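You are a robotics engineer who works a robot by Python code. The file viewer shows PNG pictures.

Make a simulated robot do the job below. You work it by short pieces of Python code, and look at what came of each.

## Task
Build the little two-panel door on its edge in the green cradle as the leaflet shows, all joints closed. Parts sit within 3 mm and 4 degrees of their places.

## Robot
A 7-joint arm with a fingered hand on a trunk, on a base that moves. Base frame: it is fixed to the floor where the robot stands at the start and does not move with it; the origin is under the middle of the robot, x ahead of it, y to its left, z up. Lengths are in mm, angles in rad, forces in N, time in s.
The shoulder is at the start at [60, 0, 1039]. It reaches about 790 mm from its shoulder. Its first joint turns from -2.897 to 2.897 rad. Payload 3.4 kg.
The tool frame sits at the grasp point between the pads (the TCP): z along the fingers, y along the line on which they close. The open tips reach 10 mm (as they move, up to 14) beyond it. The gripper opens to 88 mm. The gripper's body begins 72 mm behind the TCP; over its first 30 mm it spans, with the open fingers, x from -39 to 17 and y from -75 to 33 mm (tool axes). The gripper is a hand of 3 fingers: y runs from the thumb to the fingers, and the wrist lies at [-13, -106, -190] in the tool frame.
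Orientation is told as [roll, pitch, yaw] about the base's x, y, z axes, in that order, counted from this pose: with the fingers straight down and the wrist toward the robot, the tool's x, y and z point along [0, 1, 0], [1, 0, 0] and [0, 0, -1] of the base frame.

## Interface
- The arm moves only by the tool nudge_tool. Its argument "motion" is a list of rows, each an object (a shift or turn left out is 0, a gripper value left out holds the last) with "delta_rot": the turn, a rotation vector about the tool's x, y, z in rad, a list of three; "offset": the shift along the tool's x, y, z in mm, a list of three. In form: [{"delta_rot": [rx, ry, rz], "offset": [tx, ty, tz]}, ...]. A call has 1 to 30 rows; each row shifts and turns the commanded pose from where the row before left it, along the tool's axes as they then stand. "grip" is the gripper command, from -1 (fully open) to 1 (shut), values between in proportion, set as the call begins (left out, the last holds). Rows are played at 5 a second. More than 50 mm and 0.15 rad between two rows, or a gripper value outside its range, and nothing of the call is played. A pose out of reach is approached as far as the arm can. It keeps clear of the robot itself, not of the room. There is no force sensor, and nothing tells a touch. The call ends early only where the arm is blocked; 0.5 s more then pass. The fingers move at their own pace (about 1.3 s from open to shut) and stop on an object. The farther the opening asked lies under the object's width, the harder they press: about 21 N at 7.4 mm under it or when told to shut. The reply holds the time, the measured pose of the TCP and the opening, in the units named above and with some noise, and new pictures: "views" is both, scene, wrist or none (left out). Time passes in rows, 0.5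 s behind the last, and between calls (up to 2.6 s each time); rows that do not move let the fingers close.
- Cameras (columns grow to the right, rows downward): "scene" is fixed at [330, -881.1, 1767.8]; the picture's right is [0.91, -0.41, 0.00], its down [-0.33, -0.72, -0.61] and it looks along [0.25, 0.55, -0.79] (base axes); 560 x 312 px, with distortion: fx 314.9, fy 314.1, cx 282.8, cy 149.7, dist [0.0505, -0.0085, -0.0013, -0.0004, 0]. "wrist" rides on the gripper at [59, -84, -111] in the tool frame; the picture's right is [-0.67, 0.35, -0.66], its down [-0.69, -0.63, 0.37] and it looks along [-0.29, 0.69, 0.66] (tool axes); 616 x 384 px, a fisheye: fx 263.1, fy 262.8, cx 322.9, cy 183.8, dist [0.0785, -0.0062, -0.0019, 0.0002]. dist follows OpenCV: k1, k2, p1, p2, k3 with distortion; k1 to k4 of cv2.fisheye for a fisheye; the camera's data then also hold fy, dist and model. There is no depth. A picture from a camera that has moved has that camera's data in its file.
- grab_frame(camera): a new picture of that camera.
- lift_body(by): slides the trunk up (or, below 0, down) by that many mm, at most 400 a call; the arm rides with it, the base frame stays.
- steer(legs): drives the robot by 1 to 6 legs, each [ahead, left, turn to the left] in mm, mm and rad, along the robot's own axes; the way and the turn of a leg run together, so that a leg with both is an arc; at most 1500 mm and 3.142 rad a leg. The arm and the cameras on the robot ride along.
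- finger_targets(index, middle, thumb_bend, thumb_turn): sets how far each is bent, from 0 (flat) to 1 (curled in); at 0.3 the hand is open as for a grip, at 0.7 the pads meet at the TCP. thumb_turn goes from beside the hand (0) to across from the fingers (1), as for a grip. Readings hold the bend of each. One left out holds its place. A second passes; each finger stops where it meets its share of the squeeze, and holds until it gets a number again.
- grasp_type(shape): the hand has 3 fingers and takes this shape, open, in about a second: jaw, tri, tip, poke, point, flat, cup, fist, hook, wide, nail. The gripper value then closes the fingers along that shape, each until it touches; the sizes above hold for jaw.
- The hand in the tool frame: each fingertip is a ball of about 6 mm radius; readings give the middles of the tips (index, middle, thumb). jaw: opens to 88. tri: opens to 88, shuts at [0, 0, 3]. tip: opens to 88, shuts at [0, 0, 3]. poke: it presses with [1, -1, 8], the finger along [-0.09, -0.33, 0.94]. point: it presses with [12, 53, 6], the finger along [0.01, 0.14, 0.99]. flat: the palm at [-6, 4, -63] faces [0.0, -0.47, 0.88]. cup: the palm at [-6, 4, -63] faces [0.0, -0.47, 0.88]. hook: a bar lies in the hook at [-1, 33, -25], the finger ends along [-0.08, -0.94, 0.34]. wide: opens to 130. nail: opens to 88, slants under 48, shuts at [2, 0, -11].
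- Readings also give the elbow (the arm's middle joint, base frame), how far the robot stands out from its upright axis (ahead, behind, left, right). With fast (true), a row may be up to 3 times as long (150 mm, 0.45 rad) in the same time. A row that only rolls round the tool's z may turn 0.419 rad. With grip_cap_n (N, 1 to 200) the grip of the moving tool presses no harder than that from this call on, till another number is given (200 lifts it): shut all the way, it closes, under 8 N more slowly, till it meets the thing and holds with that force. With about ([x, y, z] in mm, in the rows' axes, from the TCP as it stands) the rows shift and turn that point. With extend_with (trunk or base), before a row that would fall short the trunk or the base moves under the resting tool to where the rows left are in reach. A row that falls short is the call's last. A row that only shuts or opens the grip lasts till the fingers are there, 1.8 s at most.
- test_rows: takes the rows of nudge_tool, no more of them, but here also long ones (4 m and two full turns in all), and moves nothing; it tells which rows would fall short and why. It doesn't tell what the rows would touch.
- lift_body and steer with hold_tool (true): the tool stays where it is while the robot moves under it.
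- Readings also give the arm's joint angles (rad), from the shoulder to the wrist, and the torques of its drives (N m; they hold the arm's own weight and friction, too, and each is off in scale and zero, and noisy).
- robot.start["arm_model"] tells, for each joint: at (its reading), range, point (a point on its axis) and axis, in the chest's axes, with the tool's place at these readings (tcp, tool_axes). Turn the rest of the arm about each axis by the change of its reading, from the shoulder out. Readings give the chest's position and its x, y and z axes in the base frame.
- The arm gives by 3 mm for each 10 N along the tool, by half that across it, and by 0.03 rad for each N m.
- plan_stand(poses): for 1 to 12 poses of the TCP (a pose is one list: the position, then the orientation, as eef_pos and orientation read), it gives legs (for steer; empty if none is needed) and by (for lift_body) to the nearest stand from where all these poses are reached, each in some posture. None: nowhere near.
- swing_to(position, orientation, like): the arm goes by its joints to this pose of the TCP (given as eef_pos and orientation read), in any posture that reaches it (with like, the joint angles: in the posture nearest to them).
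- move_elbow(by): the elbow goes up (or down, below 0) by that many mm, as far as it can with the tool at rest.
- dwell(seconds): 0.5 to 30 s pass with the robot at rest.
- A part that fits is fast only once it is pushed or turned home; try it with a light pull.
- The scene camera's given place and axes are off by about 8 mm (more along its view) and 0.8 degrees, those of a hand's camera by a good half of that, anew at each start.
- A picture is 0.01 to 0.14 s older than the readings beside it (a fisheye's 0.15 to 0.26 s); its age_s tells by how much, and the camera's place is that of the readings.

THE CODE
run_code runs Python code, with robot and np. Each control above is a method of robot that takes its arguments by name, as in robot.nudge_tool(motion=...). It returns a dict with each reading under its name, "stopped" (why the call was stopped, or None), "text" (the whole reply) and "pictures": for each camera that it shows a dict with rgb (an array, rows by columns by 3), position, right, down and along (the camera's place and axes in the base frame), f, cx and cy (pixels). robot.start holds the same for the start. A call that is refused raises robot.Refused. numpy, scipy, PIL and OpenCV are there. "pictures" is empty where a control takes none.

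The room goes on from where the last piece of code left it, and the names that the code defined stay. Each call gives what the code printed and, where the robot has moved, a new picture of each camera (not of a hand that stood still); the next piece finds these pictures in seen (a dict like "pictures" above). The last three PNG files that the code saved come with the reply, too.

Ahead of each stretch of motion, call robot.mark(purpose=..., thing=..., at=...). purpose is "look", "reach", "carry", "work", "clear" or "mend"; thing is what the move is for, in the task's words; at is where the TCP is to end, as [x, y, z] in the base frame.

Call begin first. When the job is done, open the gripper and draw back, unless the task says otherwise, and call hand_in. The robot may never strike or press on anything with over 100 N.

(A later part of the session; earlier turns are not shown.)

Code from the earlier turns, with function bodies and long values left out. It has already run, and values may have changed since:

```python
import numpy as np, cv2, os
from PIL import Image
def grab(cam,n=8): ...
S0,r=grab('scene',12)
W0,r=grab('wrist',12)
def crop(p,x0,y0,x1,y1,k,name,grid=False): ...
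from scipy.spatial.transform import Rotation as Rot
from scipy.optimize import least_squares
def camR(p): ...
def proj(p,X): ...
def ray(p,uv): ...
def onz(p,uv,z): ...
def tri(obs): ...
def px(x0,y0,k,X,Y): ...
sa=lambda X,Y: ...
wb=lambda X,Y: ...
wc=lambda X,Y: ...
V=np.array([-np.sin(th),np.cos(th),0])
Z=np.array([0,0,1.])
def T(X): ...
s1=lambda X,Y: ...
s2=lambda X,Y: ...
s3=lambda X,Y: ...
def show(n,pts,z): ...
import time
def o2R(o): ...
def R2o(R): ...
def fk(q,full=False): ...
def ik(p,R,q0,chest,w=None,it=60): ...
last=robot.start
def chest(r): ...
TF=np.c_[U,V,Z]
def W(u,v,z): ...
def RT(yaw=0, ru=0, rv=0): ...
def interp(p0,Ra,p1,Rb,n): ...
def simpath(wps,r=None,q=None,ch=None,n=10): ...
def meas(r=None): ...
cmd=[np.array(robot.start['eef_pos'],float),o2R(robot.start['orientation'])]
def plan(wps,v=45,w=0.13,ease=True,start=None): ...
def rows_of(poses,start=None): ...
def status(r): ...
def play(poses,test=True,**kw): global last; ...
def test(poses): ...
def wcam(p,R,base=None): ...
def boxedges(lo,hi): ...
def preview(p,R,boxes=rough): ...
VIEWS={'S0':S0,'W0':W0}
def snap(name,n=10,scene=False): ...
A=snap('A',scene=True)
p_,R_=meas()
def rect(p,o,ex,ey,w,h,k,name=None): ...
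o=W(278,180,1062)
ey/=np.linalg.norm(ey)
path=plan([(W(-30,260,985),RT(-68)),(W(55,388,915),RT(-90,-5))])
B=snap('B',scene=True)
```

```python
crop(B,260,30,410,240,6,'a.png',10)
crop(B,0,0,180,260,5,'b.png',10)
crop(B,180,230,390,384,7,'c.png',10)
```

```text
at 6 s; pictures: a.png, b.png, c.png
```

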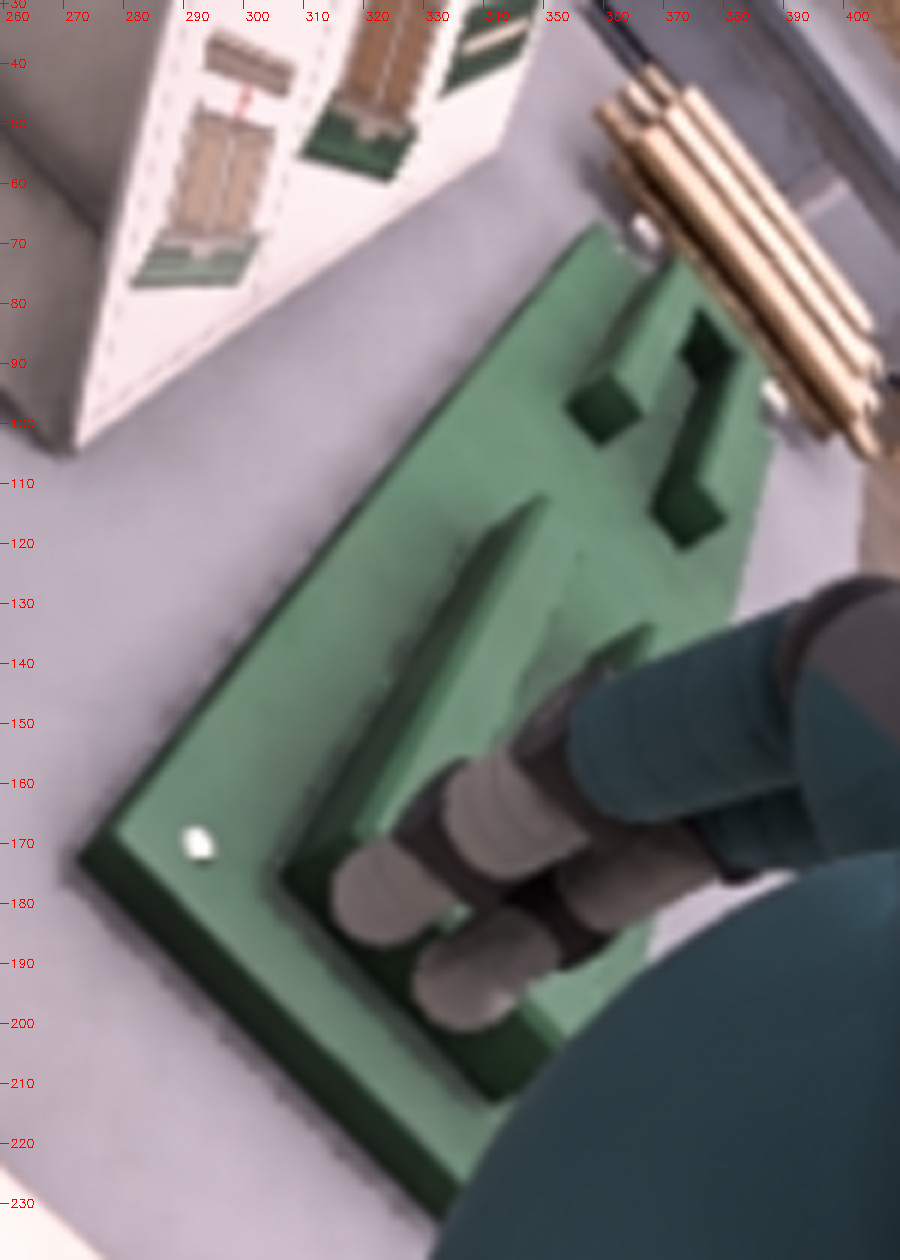

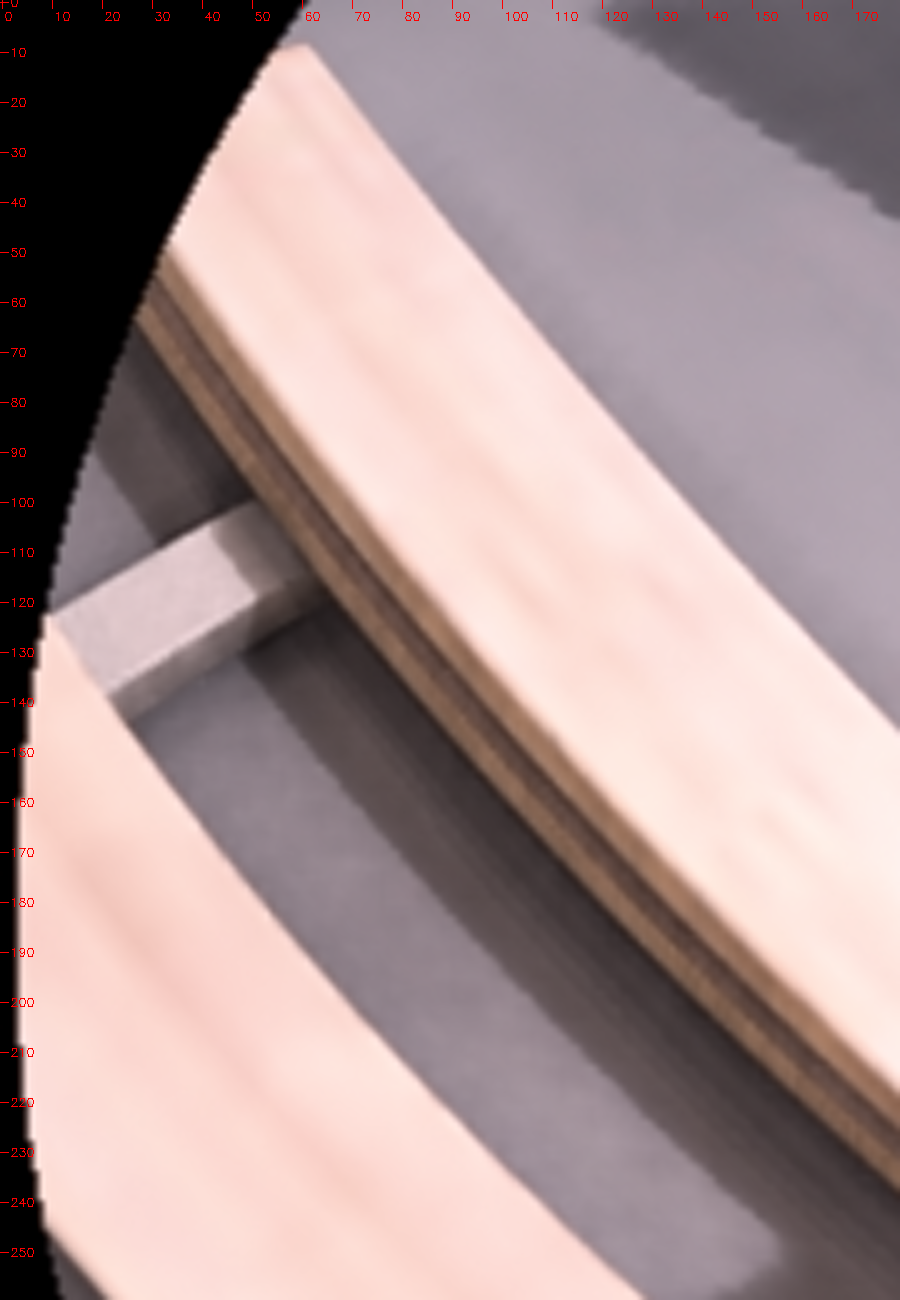

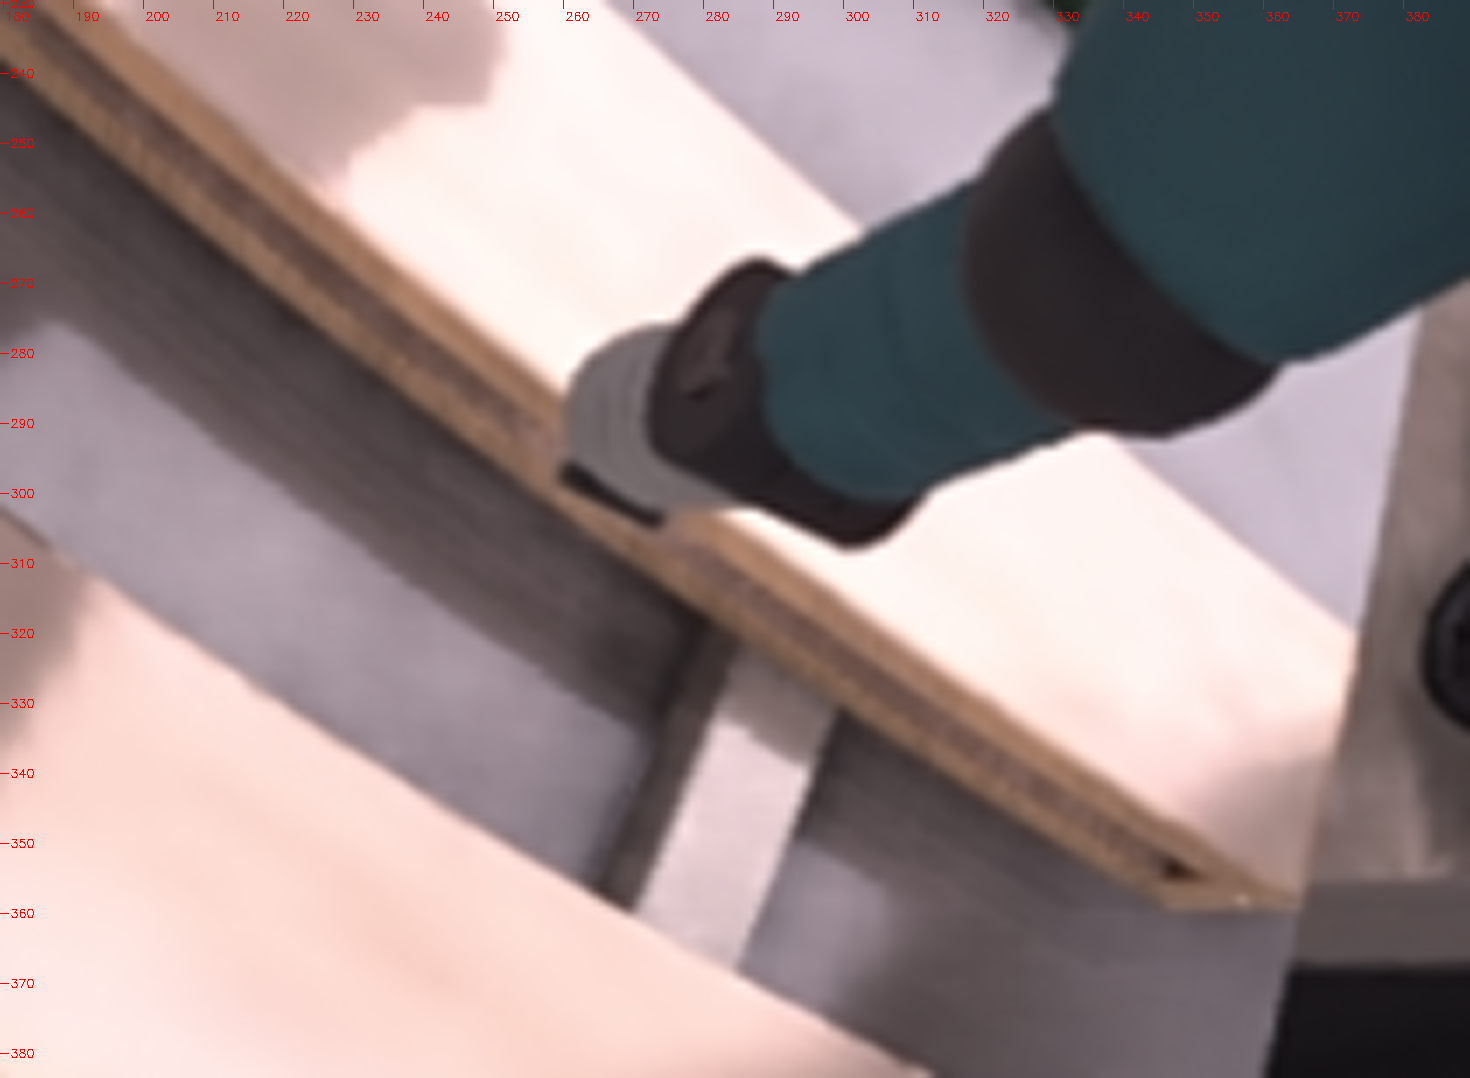

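```python
from scipy.ndimage import map_coordinates, gaussian_filter1d
PR={}; P={}
def par(n,v,s): PR[n]=(v,s); P[n]=v
for n,v,s in [('zt',797,20),('tu',-160,20),('tyaw',0,2),
 ('cu',0,20),('cv',0,20),('cyaw',0,2),('pa',70,10),('pb',270,10),('pt',10,5),('wi',14,5),('li',221,10),('wt',20,5),('wte',20,5),('g',55,10),('wh',22,6),('sa',58,8),('sb',258,8),('sh',1,1),
 ('sL',440,15),('sW',48,5),('sT',26,5),('bh',10,4),('nu',110,20),('nv',385,20),('nyaw',0,2),('fu',110,20),('fv',474,20),('fyaw',0,2),
 ('rL',191,10),('rW',45,5),('tl',24,5),('tw',22,5),('tt',8,2),('r1u',-11,20),('r1v',-371,20),('r1yaw',0,2),('r2u',-11,20),('r2v',-452,20),('r2yaw',0,2),('r3u',-11,20),('r3v',-533,20),('r3yaw',0,2),
 ('b1u',-5,30),('b2u',225,30),('bw',16,4),('bv0',345,20),('bv1',515,10)]: par(n,v,s)
for k in 'xyz': par('wt'+k,0,4); par('wr'+k,0,0.5); par('st'+k,0,9); par('sr'+k,0,0.8)
CAM_t=np.array([59.3,-84.4,-111.2]); 
CAM_R=Rot.from_matrix([meas(VIEWS[k]['r'])[1].T@camR(VIEWS[k]) for k in ('W0','A','B')]).mean().as_matrix()
def handpose(v):
    # mean of the two noisy readings (reply and picture)
    p1,R1=meas(v['r']); R2=camR(v)@CAM_R.T; p2=v['position']-R2@CAM_t
    return (p1+p2)/2,Rot.from_matrix([R1,R2]).mean().as_matrix()
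def addview(k):
    if k[0]!='S':
        VIEWS[k]['hp']=handpose(VIEWS[k])
        for a in 'xyz': par(k+'_t'+a,0,0.7); par(k+'_r'+a,0,0.2)
for k in list(VIEWS): addview(k)
def rv3(P,pre): return Rot.from_rotvec(np.radians([P[pre+a] for a in 'xyz'])).as_matrix()
def v3(P,pre): return np.array([P[pre+a] for a in 'xyz'])
def hand(k,P=P):
    p,R=VIEWS[k]['hp']; return p+v3(P,k+'_t'),rv3(P,k+'_r')@R
def campose(k,P):
    if k[0]=='S': return S0['position']+v3(P,'st'),camR(S0)@rv3(P,'sr')
    p,R=hand(k,P); return p+R@(CAM_t+v3(P,'wt')),R@CAM_R@rv3(P,'wr')
def cam(k,P=P):
    q=dict(VIEWS[k]); c,M=campose(k,P); q['position']=c; q['right'],q['down'],q['along']=M[:,0],M[:,1],M[:,2]; return q
def Rz(d): c,s=np.cos(np.radians(d)),np.sin(np.radians(d)); return np.array([[c,-s,0],[s,c,0],[0,0,1.]])
def box(o,R,lo,hi): lo=np.array(lo,float); hi=np.array(hi,float); return (o+R@(lo+hi)/2,R,np.abs(hi-lo)/2)
def cradle(P):
    B={}; o=W(P['cu'],P['cv'],P['zt']); R=TF@Rz(P['cyaw']); z0=P['pt']; z1=z0+P['wh']; wi=P['wi']; wo=wi+P['wt']; li=P['li']; lo=li+P['wte']
    B['plate']=box(o,R,(-P['pa'],-P['pb'],0),(P['pa'],P['pb'],z0))
    for a,su in (('N',-1),('F',1)):
        for b,sv in (('L',1),('R',-1)):
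            B['wall'+a+b]=box(o,R,(su*wi,sv*P['g'],z0),(su*wo,sv*lo,z1))
            B['screw'+a+b]=(o+R@np.array([su*P['sa'],sv*P['sb'],z0+P['sh']]),R,np.zeros(3))
    for b,sv in (('L',1),('R',-1)): B['wallE'+b]=box(o,R,(-wo,sv*li,z0),(wo,sv*lo,z1))
    B['table']=box(W(P['tu'],0,P['zt']),TF@Rz(P['tyaw']),(0,-620,-25),(610,570,0))
    return B
def stile_flat(P,n): return box(W(P[n+'u'],P[n+'v'],P['zt']+P['bh']),TF@Rz(P[n+'yaw']),(-P['sL']/2,-P['sW']/2,0),(P['sL']/2,P['sW']/2,P['sT']))
def rail_boxes(P,n,o,R):
    return {n:(o,R,np.array([P['rL'],P['rW'],P['sT']])/2),
            n+'tA':box(o,R,(P['rL']/2,-P['tw']/2,-P['tt']/2),(P['rL']/2+P['tl'],P['tw']/2,P['tt']/2)),
            n+'tB':box(o,R,(-P['rL']/2,-P['tw']/2,-P['tt']/2),(-P['rL']/2-P['tl'],P['tw']/2,P['tt']/2))}
def rail_flat(P,n): return rail_boxes(P,n,W(P[n+'u'],P[n+'v'],P['zt']+P['bh']+P['sT']/2),TF@Rz(P[n+'yaw']))
def battens(P): return {n:box(W(P[n+'u'],0,P['zt']),TF,(-P['bw']/2,P['bv0'],0),(P['bw']/2,P['bv1'],P['bh'])) for n in ('b1','b2')}
def geom0(P):
    B=cradle(P); B.update(battens(P))
    for n in 'nf': B[n]=stile_flat(P,n)
    for n in ('r1','r2','r3'): B.update(rail_flat(P,n))
    return B
GEO={k:geom0 for k in VIEWS}
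def corner(b,s): return b[0]+b[1]@(b[2]*np.array(s))
PTS=[]  # (view,box,signs,uv,sigma)
ab=lambda X,Y:px(20,85,7,X,Y); ac=lambda X,Y:px(260,150,10,X,Y); ba=lambda X,Y:px(260,30,6,X,Y); bb=lambda X,Y:px(0,0,5,X,Y); bc=lambda X,Y:px(180,230,7,X,Y); w2=lambda X,Y:px(30,0,12,X,Y)
z3=(0,0,0)
PTS+=[('S0','screwNL',z3,sa(114,224),.3),('S0','screwFL',z3,sa(351,92),.3),('S0','screwNR',z3,sa(984,1129),.3),('S0','screwFR',z3,sa(1239,937),.3),
('W0','screwNL',z3,wb(192,388),.3),('W0','screwNR',z3,wc(932,1021),.3),('A','screwNL',z3,ab(152,661),.3),('A','screwFL',z3,ab(364,116),.3),('B','screwFL',z3,ba(197,844),.3)]
INIT=[('S0','plate',(-1,1,1),sa(57,226)),('S0','plate',(1,1,1),sa(366,57)),('S0','plate',(1,-1,1),sa(1305,942)),('S0','plate',(-1,-1,1),sa(980,1186)),
('W0','plate',(-1,1,1),wb(80,393)),('W0','plate',(1,1,1),wb(533,75)),('W0','plate',(1,-1,1),wc(1077,664)),('W0','plate',(-1,-1,1),wc(968,1103)),('W0','plate',(-1,-1,-1),wc(930,1130)),('W0','plate',(-1,1,-1),wb(76,443)),
('A','plate',(-1,1,1),ab(46,735)),('A','plate',(1,1,1),ab(325,35)),('A','plate',(-1,1,-1),ab(66,765)),('B','plate',(1,1,1),ba(112,828)),('B','plate',(1,1,-1),ba(76,860)),('B','plate',(1,-1,1),ba(600,222)),
('A','wallNL',(-1,-1,1),ab(1300,750)),('A','wallNL',(-1,-1,-1),ab(1265,790)),('A','wallFL',(-1,-1,1),ab(1327,505)),('A','wallFL',(-1,-1,-1),ab(1288,555)),('A','wallNL',(-1,1,1),ab(218,512)),
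('A','wallFR',(-1,1,-1),ac(152,322)),('A','wallFR',(-1,1,1),ac(232,276)),('A','wallFR',(1,1,1),ac(236,152)),('A','wallNR',(-1,1,-1),ac(165,617)),('A','wallNR',(1,1,1),ac(242,445)),
('B','wallFR',(-1,1,-1),ba(602,447)),('B','wallFR',(1,1,-1),ba(564,407)),('B','wallFR',(1,1,1),ba(605,370)),('B','wallFR',(-1,1,1),ba(645,412)),('B','wallNR',(-1,1,-1),ba(685,551)),('B','wallNR',(-1,1,1),ba(728,518)),('B','wallFL',(1,1,-1),ba(279,878)),('B','wallNL',(-1,1,-1),ba(497,1105)),
('S0','wallNR',(-1,-1,-1),sa(1008,1068)),('S0','wallFL',(-1,-1,-1),sa(568,430)),('S0','wallNL',(-1,-1,-1),sa(452,502)),('W0','wallNR',(-1,-1,-1),wc(918,930)),('W0','wallNL',(-1,-1,-1),wb(1070,882)),
('S0','n',(-1,1,1),s1(218,690)),('S0','n',(1,1,1),s1(1215,197)),('S0','n',(1,-1,1),s1(1285,255)),('S0','n',(-1,-1,1),s1(292,757)),('S0','n',(-1,-1,-1),s1(308,812)),
('S0','f',(-1,1,1),s1(100,560)),('S0','f',(1,1,1),s1(1080,92)),('S0','f',(1,-1,1),s1(1150,150)),('S0','f',(-1,-1,1),s1(172,625)),
('W0','n',(-1,-1,1),w2(250,288)),('W0','n',(-1,-1,-1),w2(248,418)),('B','n',(1,-1,1),bb(308,42)),('B','n',(-1,-1,1),bc(1360,635)),('B','n',(-1,1,1),bc(1305,908)),('B','n',(-1,1,-1),bc(1168,910)),
('W0','b1',(-1,-1,1),w2(615,268)),('W0','b1',(1,-1,1),w2(685,230)),('W0','b1',(-1,-1,-1),w2(612,308)),('S0','b1',(-1,-1,1),s1(520,752)),('S0','b2',(-1,-1,1),s1(1140,422))]
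for n,c in (('r1',[s2(138,512),s2(638,105),s2(755,210),s2(248,632)]),('r2',[s2(340,740),s2(850,295),s2(972,412),s2(462,872)]),('r3',[s2(565,982),s2(1078,510),s2(1212,630),s2(697,1130)])):
    INIT+=[('S0',n,s,uv) for s,uv in zip([(-1,1,1),(1,1,1),(1,-1,1),(-1,-1,1)],c)]
INIT+=[('W0','r1',(-1,1,1),px(300,120,10,320,858))]
PTS+=[x+(1.0,) for x in INIT]
EDG={}  # view -> list of (box,sA,sB,camera rays,sigma)
def camray(k,uv):
    q=dict(VIEWS[k]); q['right'],q['down'],q['along']=np.eye(3); return ray(q,uv)
def resid(P,views,pts,detail=False):
    out=[]; det=[]; cache={}
    for k in views:
        g=GEO[k]
        if g not in cache: cache[g]=g(P)
        Bx=cache[g]; c,M=campose(k,P); f=VIEWS[k]['f']
        for (kk,b,s,rr,sg) in pts:
            if kk!=k: continue
            d=M.T@(corner(Bx[b],s)-c); d/=np.linalg.norm(d); e=(d-rr)*f
            out.append(e/sg); det.append((k,b,s,np.linalg.norm(e)))
        for (b,sA,sB,rr,sg) in EDG.get(k,[]):
            n=np.cross(corner(Bx[b],sA)-c,corner(Bx[b],sB)-c); n=M.T@n/np.linalg.norm(n)
            e=rr@n*f; out.append(e/sg); det.append((k,b,(sA,sB),len(e),round(float(np.median(e)),2),round(float(e.std()),2)))
    return det if detail else np.concatenate(out)
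SIG={}
def solve(views=None,free=None,show=True):
    views=views or list(GEO); names=free or list(P)
    pts=[(k,b,s,camray(k,uv)[0],sg) for k,b,s,uv,sg in PTS if k in views]
    mu=np.array([PR[n][0] for n in names],float); sg=np.array([PR[n][1] for n in names],float)
    def f(x):
        Q=dict(P); Q.update(zip(names,mu+x*sg)); e=resid(Q,views,pts)
        e=np.sign(e)*np.sqrt(np.log1p(e*e/2.25)*2.25)
        return np.r_[e,x]
    s=least_squares(f,(np.array([P[n] for n in names])-mu)/sg,method='lm',max_nfev=12*len(names))
    P.update(zip(names,mu+s.x*sg)); C=np.linalg.inv(s.jac.T@s.jac); SIG.update(zip(names,np.sqrt(np.diag(C))*sg))
    if show: print('cost',round(s.cost,1),'n',len(s.fun),'; '.join('%s %.2f±%.2f'%(n,P[n],SIG[n]) for n in names if show=='all' or '_' not in n))
    return resid(P,views,pts,True)
t0=time.time(); det=solve(['S0','W0','A','B']); print(time.time()-t0)
print([(d[0],d[1],d[2],round(d[3],1)) for d in det if d[3]>1])
```

```text
cost 9.5 n 320 zt 800.28±4.20; tu -160.00±20.00; tyaw 0.00±2.00; cu 0.05±1.96; cv -7.38±1.67; cyaw -0.36±0.27; pa 69.31±0.65; pb 268.56±1.15; pt 12.95±1.32; wi 14.88±0.73; li 223.66±4.60; wt 20.73±0.93; wte 20.66±4.48; g 60.12±0.62; wh 22.36±1.10; sa 54.05±0.36; sb 254.60±0.98; sh 0.23±0.60; sL 438.64±3.17; sW 45.69±1.37; sT 26.72±1.52; bh 10.71±1.69; nu 112.79±2.71; nv 375.81±2.34; nyaw -0.57±0.38; fu 113.78±4.10; fv 465.27±5.00; fyaw 0.20±0.94; rL 190.68±2.35; rW 44.16±1.79; tl 24.00±5.00; tw 22.00±5.00; tt 8.00±2.00; r1u -11.95±3.27; r1v -376.92±2.61; r1yaw 0.10±0.89; r2u -12.42±3.61; r2v -456.48±2.94; r2yaw -0.06±0.91; r3u -13.01±3.87; r3v -536.88±3.18; r3yaw -0.27±0.89; b1u -28.10±3.46; b2u 251.61±6.18; bw 15.92±2.83; bv0 336.38±3.22; bv1 515.00±10.00; wtx -1.74±2.53; wrx -0.12±0.23; stx -0.23±6.77; srx -0.11±0.30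; wty 0.02±2.57; wry 0.63±0.21; sty 1.45±4.84; sry 0.26±0.30; wtz 0.32±3.75; wrz -0.12±0.24; stz 1.42±7.05; srz 0.01±0.30
2.9553959369659424
[]
at 6 s; pictures: none, as the robot has not moved
```

```python
import itertools
def occluded(c,X,Bx,skip=()):
    occ=np.zeros(len(X),bool)
    for n,(o,R,h) in Bx.items():
        if h.min()<=0 or n in skip: continue
        a=R.T@(c-o); d=(X-c)@R; hh=h-0.15
        with np.errstate(divide='ignore',invalid='ignore'):
            t1=(-hh-a)/d; t2=(hh-a)/d
        tn=np.minimum(t1,t2).max(1); tf=np.maximum(t1,t2).min(1)
        occ|=(tn<tf)&(tn<0.9995)&(tf>0)
    return occ
def bedges():
    for ax in range(3):
        for s1_,s2_ in itertools.product((-1,1),(-1,1)):
            s=[s1_,s2_]; a=list(s); b=list(s); a.insert(ax,-1); b.insert(ax,1); yield ax,tuple(a),tuple(b)
HANDPOLY=np.array([(616,135),(575,140),(540,158),(520,178),(455,135),(405,120),(385,126),(352,140),(330,150),(310,168),(312,190),(328,205),(335,215),(325,240),(312,254),(285,262),(255,280),(250,315),(268,326),(308,312),(345,296),(365,284),(430,247),(480,320),(478,384),(616,384)])
def mask_of(k):
    v=VIEWS[k]; h,w=v['rgb'].shape[:2]; m=np.zeros((h,w),np.uint8)
    if k[0]!='S':
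        cv2.fillPoly(m,[HANDPOLY],1); yy,xx=np.mgrid[:h,:w]; m[np.hypot(xx-v['cx'],yy-v['cy'])>314]=1
    for poly in v.get('masks',[]): cv2.fillPoly(m,[np.array(poly,np.int32)],1)
    m[:2]=m[-2:]=1; m[:,:2]=m[:,-2:]=1
    return m
def edge_samples(k,Bx,step=1.5):
    c=cam(k); m=mask_of(k); out=[]
    for n,b in Bx.items():
        if b[2].min()<=0: continue
        a=b[1].T@(c['position']-b[0])
        for ax,sA,sB in bedges():
            oth=[i for i in range(3) if i!=ax]; vis=[sA[i]*a[i]>b[2][i] for i in oth]
            if not any(vis): continue
            A_,B_=corner(b,sA),corner(b,sB); t=np.linspace(0,1,200); X=A_+np.outer(t,B_-A_)
            uv=proj(c,X); L=np.r_[0,np.cumsum(np.minimum(np.linalg.norm(np.diff(uv,axis=0),axis=1),20))]
            if L[-1]<5: continue
            ti=np.interp(np.arange(1.5,L[-1]-1.5,step),L,t); X=A_+np.outer(ti,B_-A_); uv=proj(c,X); tg=proj(c,X+(B_-A_)*1e-4)-uv; tg/=np.linalg.norm(tg,axis=1)[:,None]
            ok=(uv[:,0]>0)&(uv[:,1]>0)&(uv[:,0]<m.shape[1]-1)&(uv[:,1]<m.shape[0]-1)&((X-c['position'])@c['along']>0)
            ok[ok]=m[uv[ok,1].round().astype(int),uv[ok,0].round().astype(int)]==0
            ok&=~occluded(c['position'],X,Bx)
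            if ok.sum()>=2: out.append(dict(n=n,ax=ax,sA=sA,sB=sB,vis=dict(zip(oth,vis)),uv=uv[ok],tg=tg[ok],t=ti[ok]))
    return out
def usable(e):
    n=e['n']
    if n.startswith('wall'):
        if n.startswith('wallE') and (e['ax']==1 or (e['ax']==2)): return False
        if e['ax']==2: return True
        if e['sA'][2]==1: return [v for i,v in e['vis'].items() if i!=2][0]
    if n=='table': return e['ax']==1 and e['sA']==(-1,-1,1)
    if n[-2:] in('tA','tB'): return False
    return True
def extract(k,s=2.0,only=None,use=usable,minsep=2.2,grp=3):
    Bx=GEO[k](P); E=edge_samples(k,Bx); im=VIEWS[k]['rgb'].astype(np.float32); res=[]; dbg=[]
    alluv=np.vstack([e['uv'] for e in E]); allid=np.concatenate([[i]*len(e['uv']) for i,e in enumerate(E)]); alltg=np.vstack([e['tg'] for e in E])
    off=np.arange(-s-1,s+1.01,0.1)
    for i,e in enumerate(E):
        if not use(e) or (only and not only(e)): continue
        nr=np.c_[-e['tg'][:,1],e['tg'][:,0]]; pts=[]
        S=e['uv'][:,None,:]+off[None,:,None]*nr[:,None,:]
        prof=np.stack([map_coordinates(im[...,ch],[S[...,1],S[...,0]],order=3,mode='nearest') for ch in range(3)],-1)
        for j in range(0,len(nr)-1,grp):
            sl=slice(j,j+grp); uv=e['uv'][sl]
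            if np.linalg.norm(uv[-1]-uv[0])>2*grp: continue
            mid=uv.mean(0); nn=nr[sl].mean(0); D=alluv-mid; dn=np.abs(D@nn); dt=np.abs(D@e['tg'][j])
            if ((allid!=i)&(dn<minsep)&(dn>0.25)&(dt<1.0)&(np.abs(alltg@e['tg'][j])>0.7)).any(): continue
            g=np.linalg.norm(gaussian_filter1d(prof[sl].mean(0),4,axis=0,order=1,mode='nearest'),axis=1)*10
            inn=np.where(np.abs(off)<=s+0.01)[0]; b=inn[np.argmax(g[inn])]
            if b in(inn[0],inn[-1]) or g[b]<14: continue
            d=off[b]+0.1*0.5*(g[b-1]-g[b+1])/(g[b-1]-2*g[b]+g[b+1]); pts.append(mid+d*nn)
        if pts:
            pts=np.array(pts); bottom=e['sA'][2]==-1 and e['ax']!=2
            sg=0.3*max(1,np.sqrt(len(pts)/5))*(1.6 if bottom else 1)
            res.append((e['n'],e['sA'],e['sB'],camray(k,pts),sg)); dbg.append(pts)
    EDG[k]=res; VIEWS[k]['dbg']=np.vstack(dbg) if dbg else np.zeros((0,2))
def overlay(k,x0,y0,x1,y1,z,name,Bx=None,dots=True):
    c=crop(VIEWS[k],x0,y0,x1,y1,z,name,20); f=lambda uv:tuple((((uv-[x0,y0])+0.5)*z-0.5).round().astype(int).tolist())
    for e in edge_samples(k,Bx or GEO[k](P),step=max(0.5,5/z)):
        for uv in e['uv']: cv2.circle(c,f(uv),1,(0,255,255),-1)
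    if dots:
        for uv in VIEWS[k].get('dbg',[]): cv2.circle(c,f(uv),2,(255,0,0),-1)
    Image.fromarray(c).save(name)
PTS=[p[:4]+((0.3 if 'screw' in p[1] else 1.5),) for p in PTS]
for it in range(2):
    for k in ('S0','W0','A','B'): extract(k,s=2.0 if it==0 else 1.5)
    det=solve(['S0','W0','A','B'])
overlay('B',0,0,420,384,3.5,'a.png'); overlay('A',10,70,380,310,4,'b.png'); overlay('S0',140,40,390,290,5,'c.png')
```

```text
cost 114.0 n 1849 zt 799.81±3.82; tu -161.69±1.68; tyaw -0.06±0.21; cu -0.73±1.37; cv -7.65±1.26; cyaw -0.23±0.21; pa 69.62±0.28; pb 269.13±0.86; pt 13.16±0.32; wi 14.85±0.15; li 221.09±0.80; wt 20.78±0.24; wte 23.07±0.58; g 60.08±0.30; wh 23.47±0.22; sa 54.02±0.32; sb 254.41±0.84; sh 0.37±0.34; sL 437.87±2.08; sW 44.66±0.25; sT 26.56±0.35; bh 10.62±0.36; nu 110.33±1.95; nv 375.50±1.90; nyaw -0.36±0.22; fu 111.35±2.39; fv 465.37±2.17; fyaw -0.34±0.23; rL 188.40±0.97; rW 43.97±0.53; tl 24.00±5.00; tw 22.00±5.00; tt 8.00±2.00; r1u -12.11±2.00; r1v -377.25±1.57; r1yaw -0.02±0.38; r2u -12.78±2.24; r2v -457.04±1.80; r2yaw -0.42±0.44; r3u -13.38±2.45; r3v -536.97±2.04; r3yaw -0.33±0.42; b1u -28.46±2.02; b2u 249.04±1.87; bw 17.39±0.25; bv0 336.31±2.19; bv1 515.00±10.00; wtx -2.73±1.90; wrx -0.08±0.18; stx 3.81±4.60; srx -0.22±0.14; wty 0.12±2.21; wry 0.66±0.14; sty 0.34±3.07; sry 0.05±0.20; wtz 0.46±3.63; wrz -0.32±0.17; stz 2.05±5.22; srz 0.08±0.19
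cost 95.7 n 1925 zt 799.29±3.81; tu -161.35±1.67; tyaw -0.22±0.21; cu -1.23±1.37; cv -8.00±1.23; cyaw -0.29±0.20; pa 69.59±0.28; pb 269.26±0.86; pt 13.42±0.30; wi 14.87±0.15; li 220.42±0.74; wt 20.74±0.24; wte 23.73±0.44; g 60.08±0.28; wh 23.52±0.21; sa 54.01±0.32; sb 254.55±0.84; sh 0.37±0.34; sL 437.81±2.08; sW 44.74±0.24; sT 26.71±0.33; bh 10.69±0.29; nu 110.14±1.92; nv 375.20±1.88; nyaw -0.45±0.21; fu 111.23±2.34; fv 465.27±2.16; fyaw -0.40±0.21; rL 188.36±0.96; rW 44.16±0.53; tl 24.00±5.00; tw 22.00±5.00; tt 8.00±2.00; r1u -12.71±1.96; r1v -377.31±1.56; r1yaw -0.07±0.38; r2u -13.44±2.19; r2v -457.27±1.79; r2yaw -0.37±0.44; r3u -14.03±2.40; r3v -537.19±2.02; r3yaw -0.28±0.42; b1u -28.57±1.98; b2u 249.52±1.83; bw 17.51±0.18; bv0 336.16±2.17; bv1 515.00±10.00; wtx -2.87±1.84; wrx -0.16±0.17; stx 2.07±4.49; srx -0.17±0.14; wty 0.35±2.20; wry 0.63±0.14; sty -0.05±3.05; sry 0.11±0.19; wtz 0.17±3.63; wrz -0.30±0.17; stz 0.80±5.19; srz 0.05±0.18
at 6 s; pictures: a.png, b.png, c.png
```

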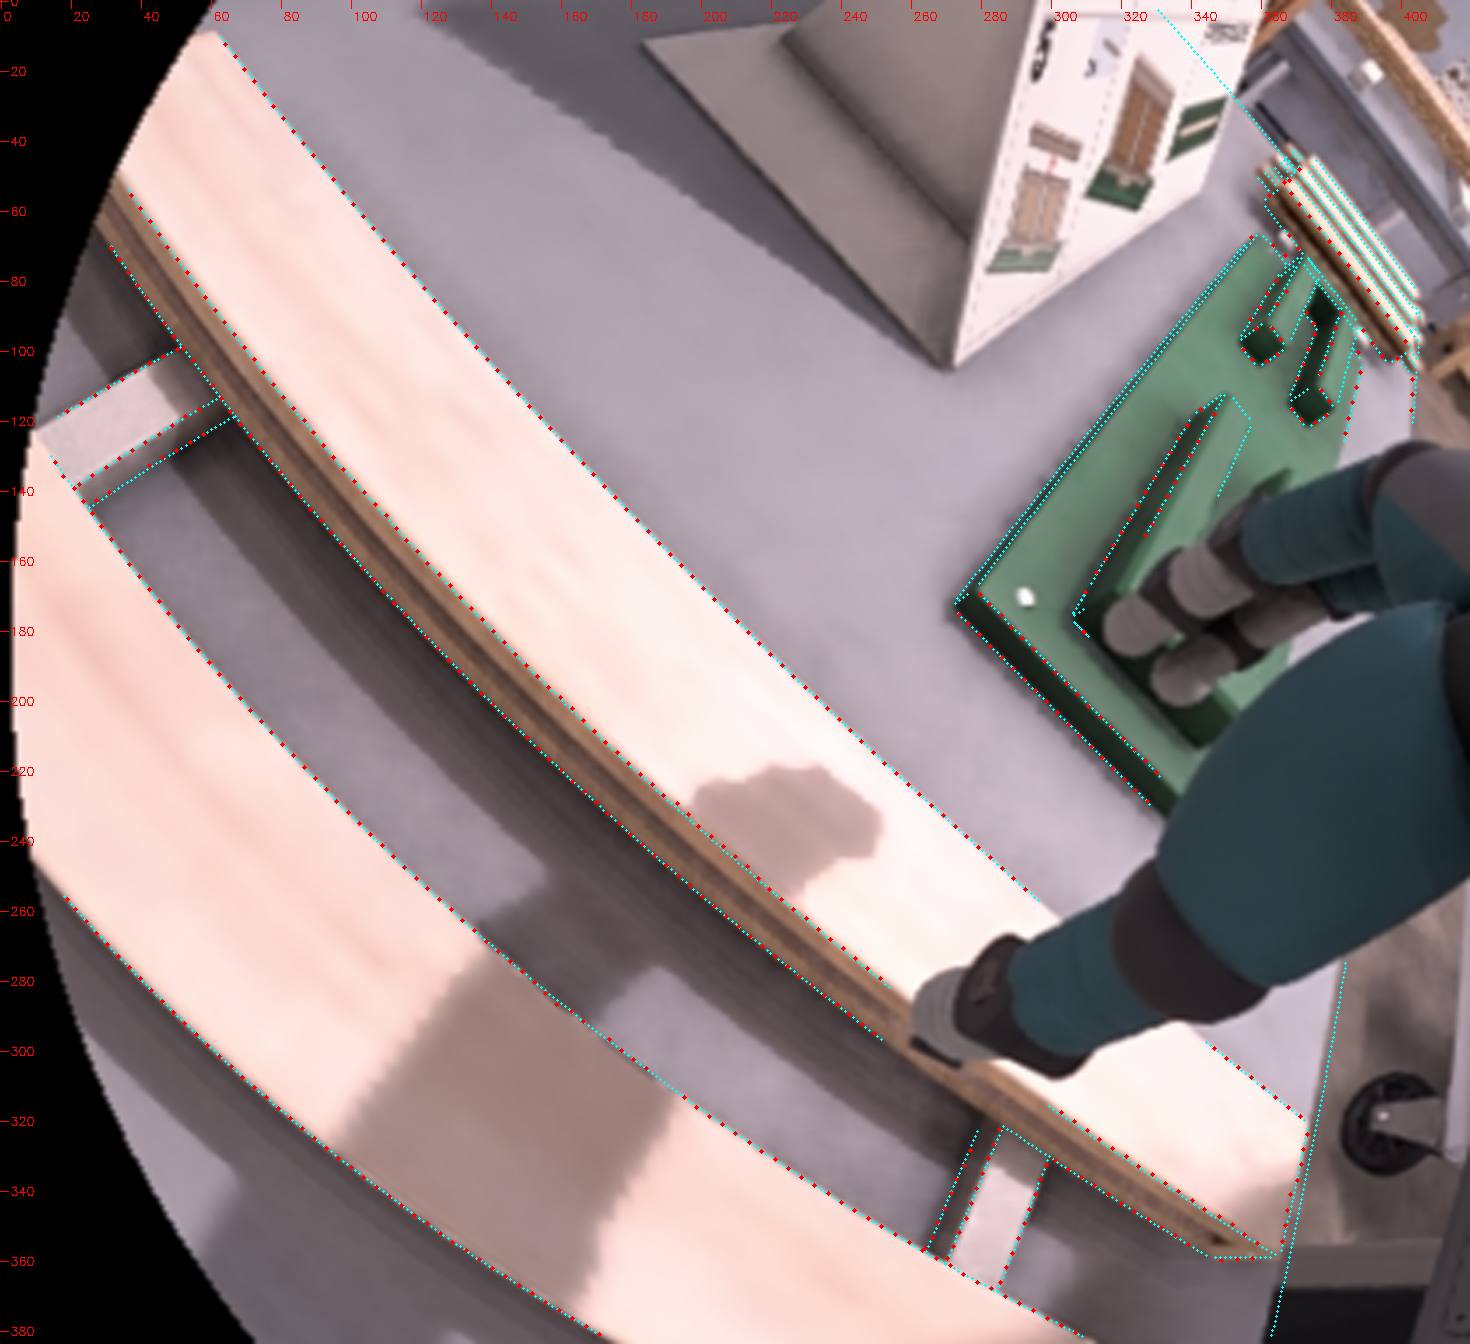

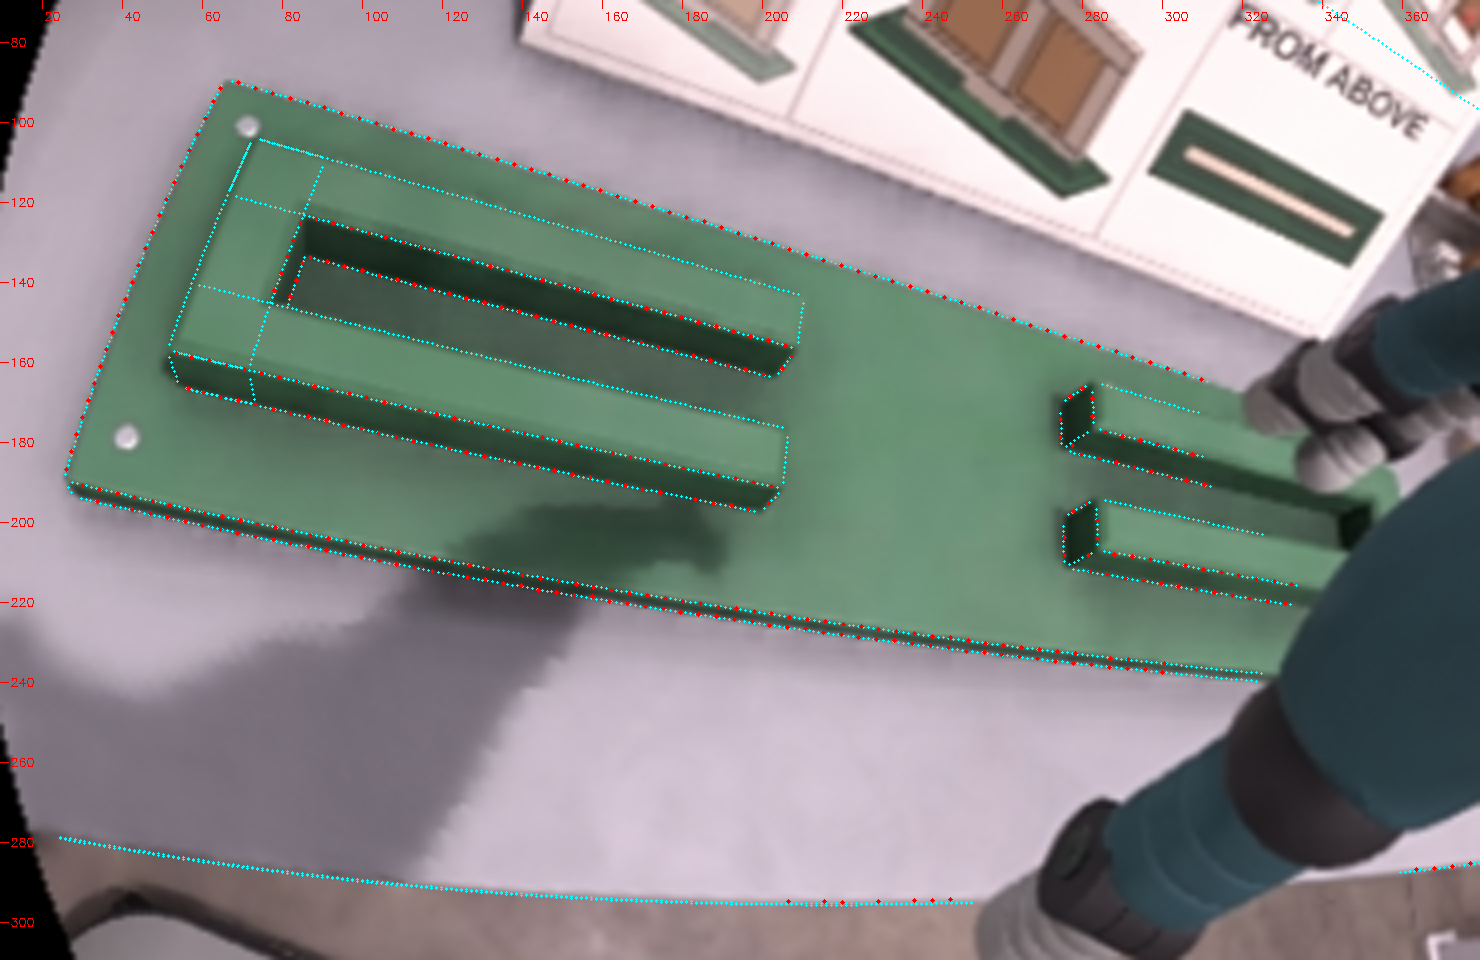

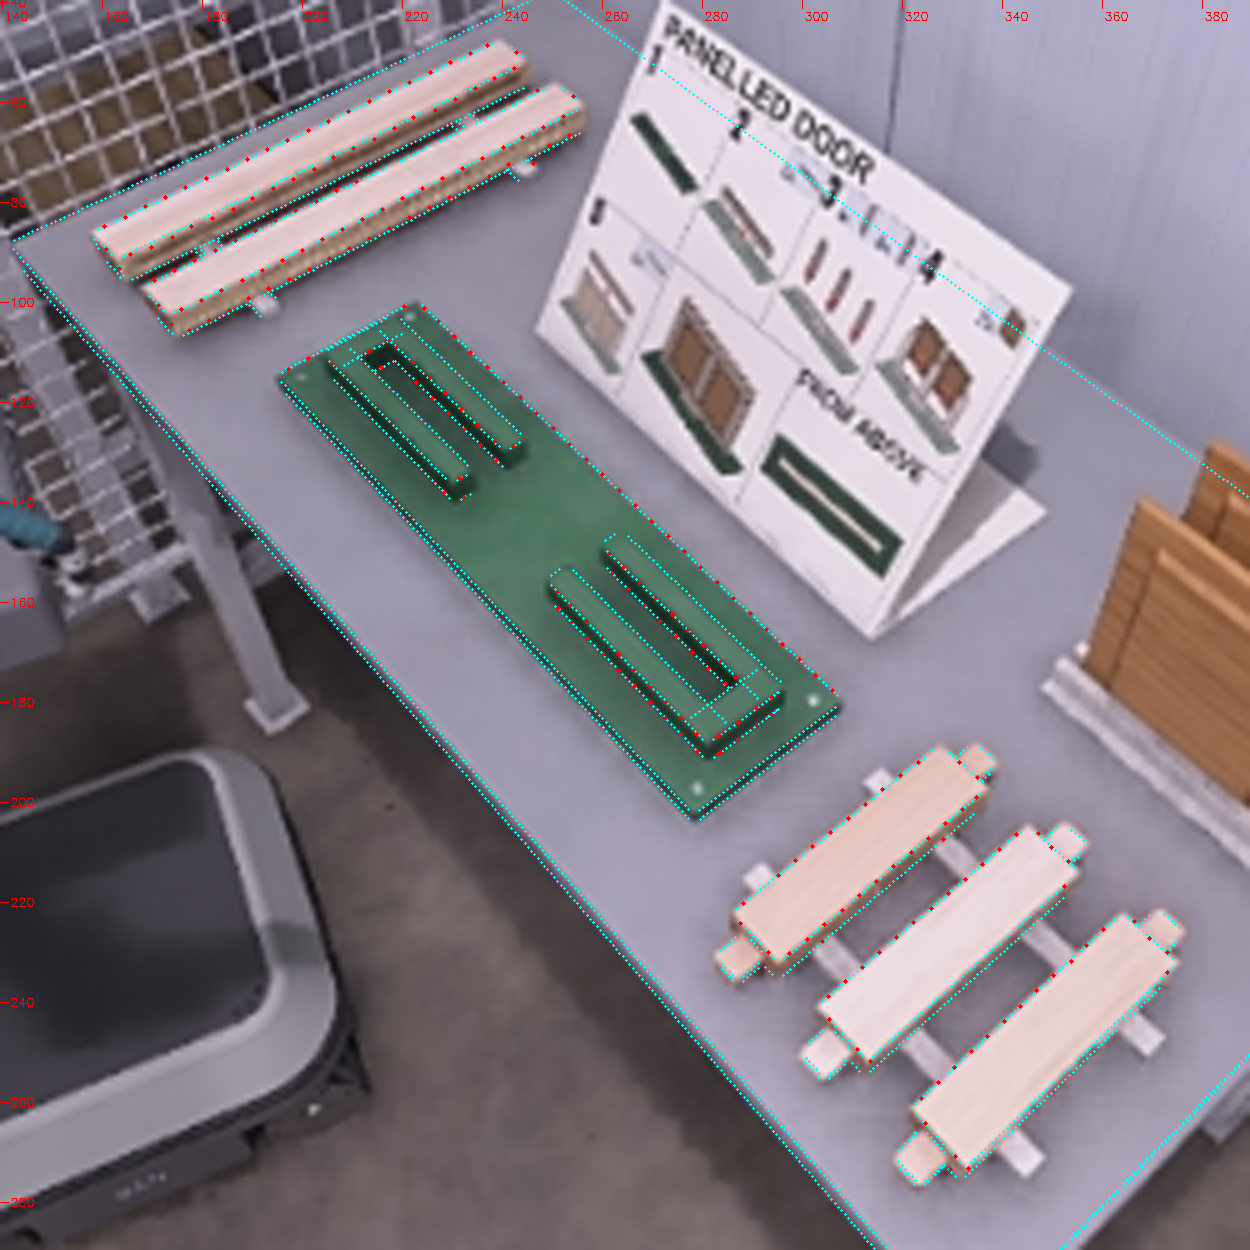

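```python
def toolcam(P=P,k='B'):
    q=dict(VIEWS[k]); M=CAM_R@rv3(P,'wr'); q['position']=CAM_t+v3(P,'wt'); q['right'],q['down'],q['along']=M[:,0],M[:,1],M[:,2]; return q
def ballring(c,X,r=6,n=60):
    d=X-c['position']; D=np.linalg.norm(d); d/=D; a=np.cross(d,[1,0,0]); a/=np.linalg.norm(a); b=np.cross(d,a); an=np.linspace(0,2*np.pi,n,endpoint=False); s=r/D
    return proj(c,c['position']+100*(np.sqrt(1-s*s)*d+s*(np.outer(np.cos(an),a)+np.outer(np.sin(an),b))))
def tipview(k,box_,z,name):
    x0,y0,x1,y1=box_; im=crop(VIEWS[k],x0,y0,x1,y1,z,name,10); c=toolcam()
    for X in VIEWS[k]['r']['fingertips']:
        for uv in ballring(c,np.array(X,float)): cv2.circle(im,tuple((((uv-[x0,y0])+0.5)*z-0.5).round().astype(int).tolist()),1,(0,255,255),-1)
    Image.fromarray(im).save(name); return im
i1=tipview('B',(305,155,365,210),12,'a.png'); i2=tipview('B',(245,265,305,320),12,'a.png')
i3=tipview('A',(305,150,365,205),12,'a.png'); i4=tipview('A',(240,275,300,330),12,'a.png')
Image.fromarray(np.vstack([np.hstack([i1,i2]),np.hstack([i3,i4])])).save('a.png')
```

```text
at 6 s; pictures: a.png
```

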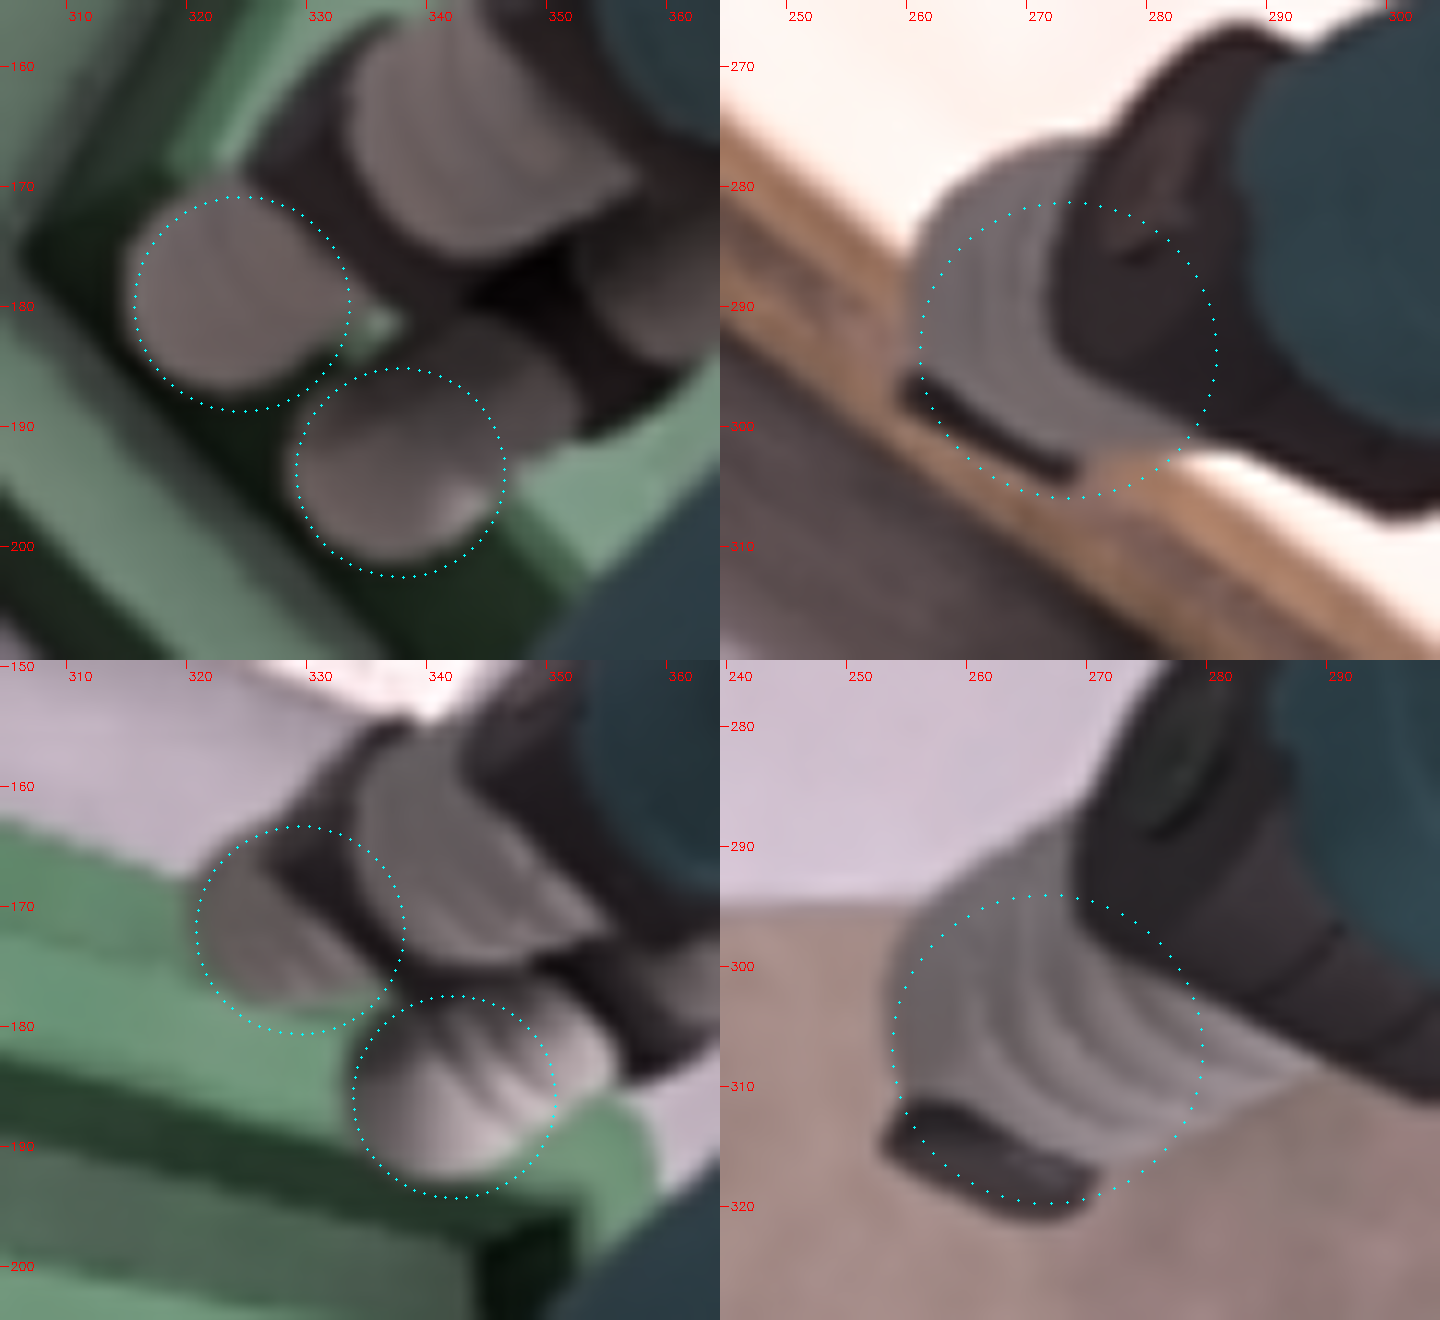

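```python
TOOLPTS=[]
c=toolcam()
for k,offs in (('B',[(-1.0,-1.3),(-0.9,-1.0),(-0.8,-3.8)]),('A',[(-0.7,-1.6),(-0.6,-1.0),(-0.7,-2.8)])):
    for X,o_,sg in zip(VIEWS[k]['r']['fingertips'],offs,(0.8,0.8,1.6)):
        uv=proj(c,X)[0]+o_; TOOLPTS.append((np.array(X,float),camray(k,uv)[0],sg))
_resid=resid
def resid(P,views,pts,detail=False):
    e=_resid(P,views,pts,detail)
    if detail: return e
    c=CAM_t+v3(P,'wt'); M=CAM_R@rv3(P,'wr'); o=[e]
    for X,rr,sg in TOOLPTS:
        d=M.T@(X-c); o.append((d/np.linalg.norm(d)-rr)*263/sg)
    return np.concatenate(o)
det=solve(['S0','W0','A','B'])
b=geom0(P)['n']; o=corner(b,(-1,1,1))+5*Z
im=rect(cam('B'),o-5*b[1][:,0],b[1][:,0],-Z,450,40,3.4)
b=geom0(P)['f']; o=corner(b,(-1,-1,1))+5*Z
im2=rect(cam('S0'),o-5*b[1][:,0],b[1][:,0],-Z,450,40,3.4)
Image.fromarray(np.vstack([im,im2])).save('a.png')
pr=im[:,int(140*3.4):int(330*3.4)].astype(float).mean((1,2)); print(np.c_[(np.arange(len(pr))+.5)/3.4-5,pr][::3].T)
# side view of the fingers in the plane x=5 of the tool
for k,n in (('B','b.png'),):
    im=rect(toolcam(k=k),np.array([5.,-70,-90]),np.array([0,1.,0]),np.array([0,0,1.]),150,110,8)
    for y in range(-70,80,10): cv2.line(im,((y+70)*8,0),((y+70)*8,880),(255,255,0),1); cv2.putText(im,str(y),((y+70)*8+2,12),0,0.45,(255,0,0))
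    for z in range(-90,20,10): cv2.line(im,(0,(z+90)*8),(1200,(z+90)*8),(255,255,0),1); cv2.putText(im,str(z),(2,(z+90)*8+14),0,0.45,(255,0,0))
    Image.fromarray(im).save(n)
```

```text
cost 96.5 n 1943 zt 799.43±0.95; tu -162.34±0.75; tyaw -0.18±0.15; cu -1.94±0.78; cv -7.85±0.82; cyaw -0.24±0.15; pa 69.72±0.19; pb 269.72±0.50; pt 13.45±0.30; wi 14.90±0.15; li 220.80±0.46; wt 20.79±0.23; wte 23.76±0.44; g 60.19±0.22; wh 23.55±0.21; sa 54.12±0.27; sb 254.98±0.52; sh 0.37±0.34; sL 438.63±1.71; sW 44.84±0.19; sT 26.75±0.32; bh 10.71±0.29; nu 109.33±1.17; nv 376.11±0.97; nyaw -0.42±0.17; fu 110.41±1.66; fv 466.39±1.06; fyaw -0.36±0.16; rL 188.64±0.85; rW 44.23±0.52; tl 24.00±5.00; tw 22.00±5.00; tt 8.00±2.00; r1u -13.18±1.57; r1v -377.75±1.32; r1yaw -0.02±0.36; r2u -13.86±1.80; r2v -457.83±1.53; r2yaw -0.33±0.42; r3u -14.40±1.97; r3v -537.85±1.73; r3yaw -0.25±0.40; b1u -29.63±0.87; b2u 249.09±1.18; bw 17.55±0.17; bv0 336.90±1.37; bv1 515.00±10.00; wtx -3.60±0.67; wrx -0.12±0.16; stx 1.64±4.03; srx -0.16±0.14; wty -0.87±0.80; wry 0.61±0.12; sty -1.59±2.21; sry 0.08±0.18; wtz -0.59±0.90; wrz -0.32±0.14; stz 2.26±4.16; srz 0.01±0.15
[[ -4.85  -3.97  -3.09  -2.21  -1.32  -0.44   0.44   1.32   2.21   3.09   3.97   4.85   5.74   6.62   7.5    8.38   9.26  10.15  11.03  11.91  12.79  13.68
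   14.56  15.44  16.32  17.21  18.09  18.97  19.85  20.74  21.62  22.5   23.38  24.26  25.15  26.03  26.91  27.79  28.68  29.56  30.44  31.32  32.21  33.09
   33.97  34.85]
 [221.   217.16 211.06 201.43 186.74 167.33 146.99 130.81 121.75 118.95 119.52 121.21 122.99 123.31 119.08 107.86  91.94  78.36  72.22  72.89  76.48  79.7
   81.5   82.43  83.94  87.63  93.93 100.61 104.58 105.26 104.38 103.63 103.12 101.42  96.2   86.02  72.14  58.73  49.84  46.74  47.82  50.56  53.15  54.96
   56.16  57.13]]
at 6 s; pictures: a.png, b.png
```

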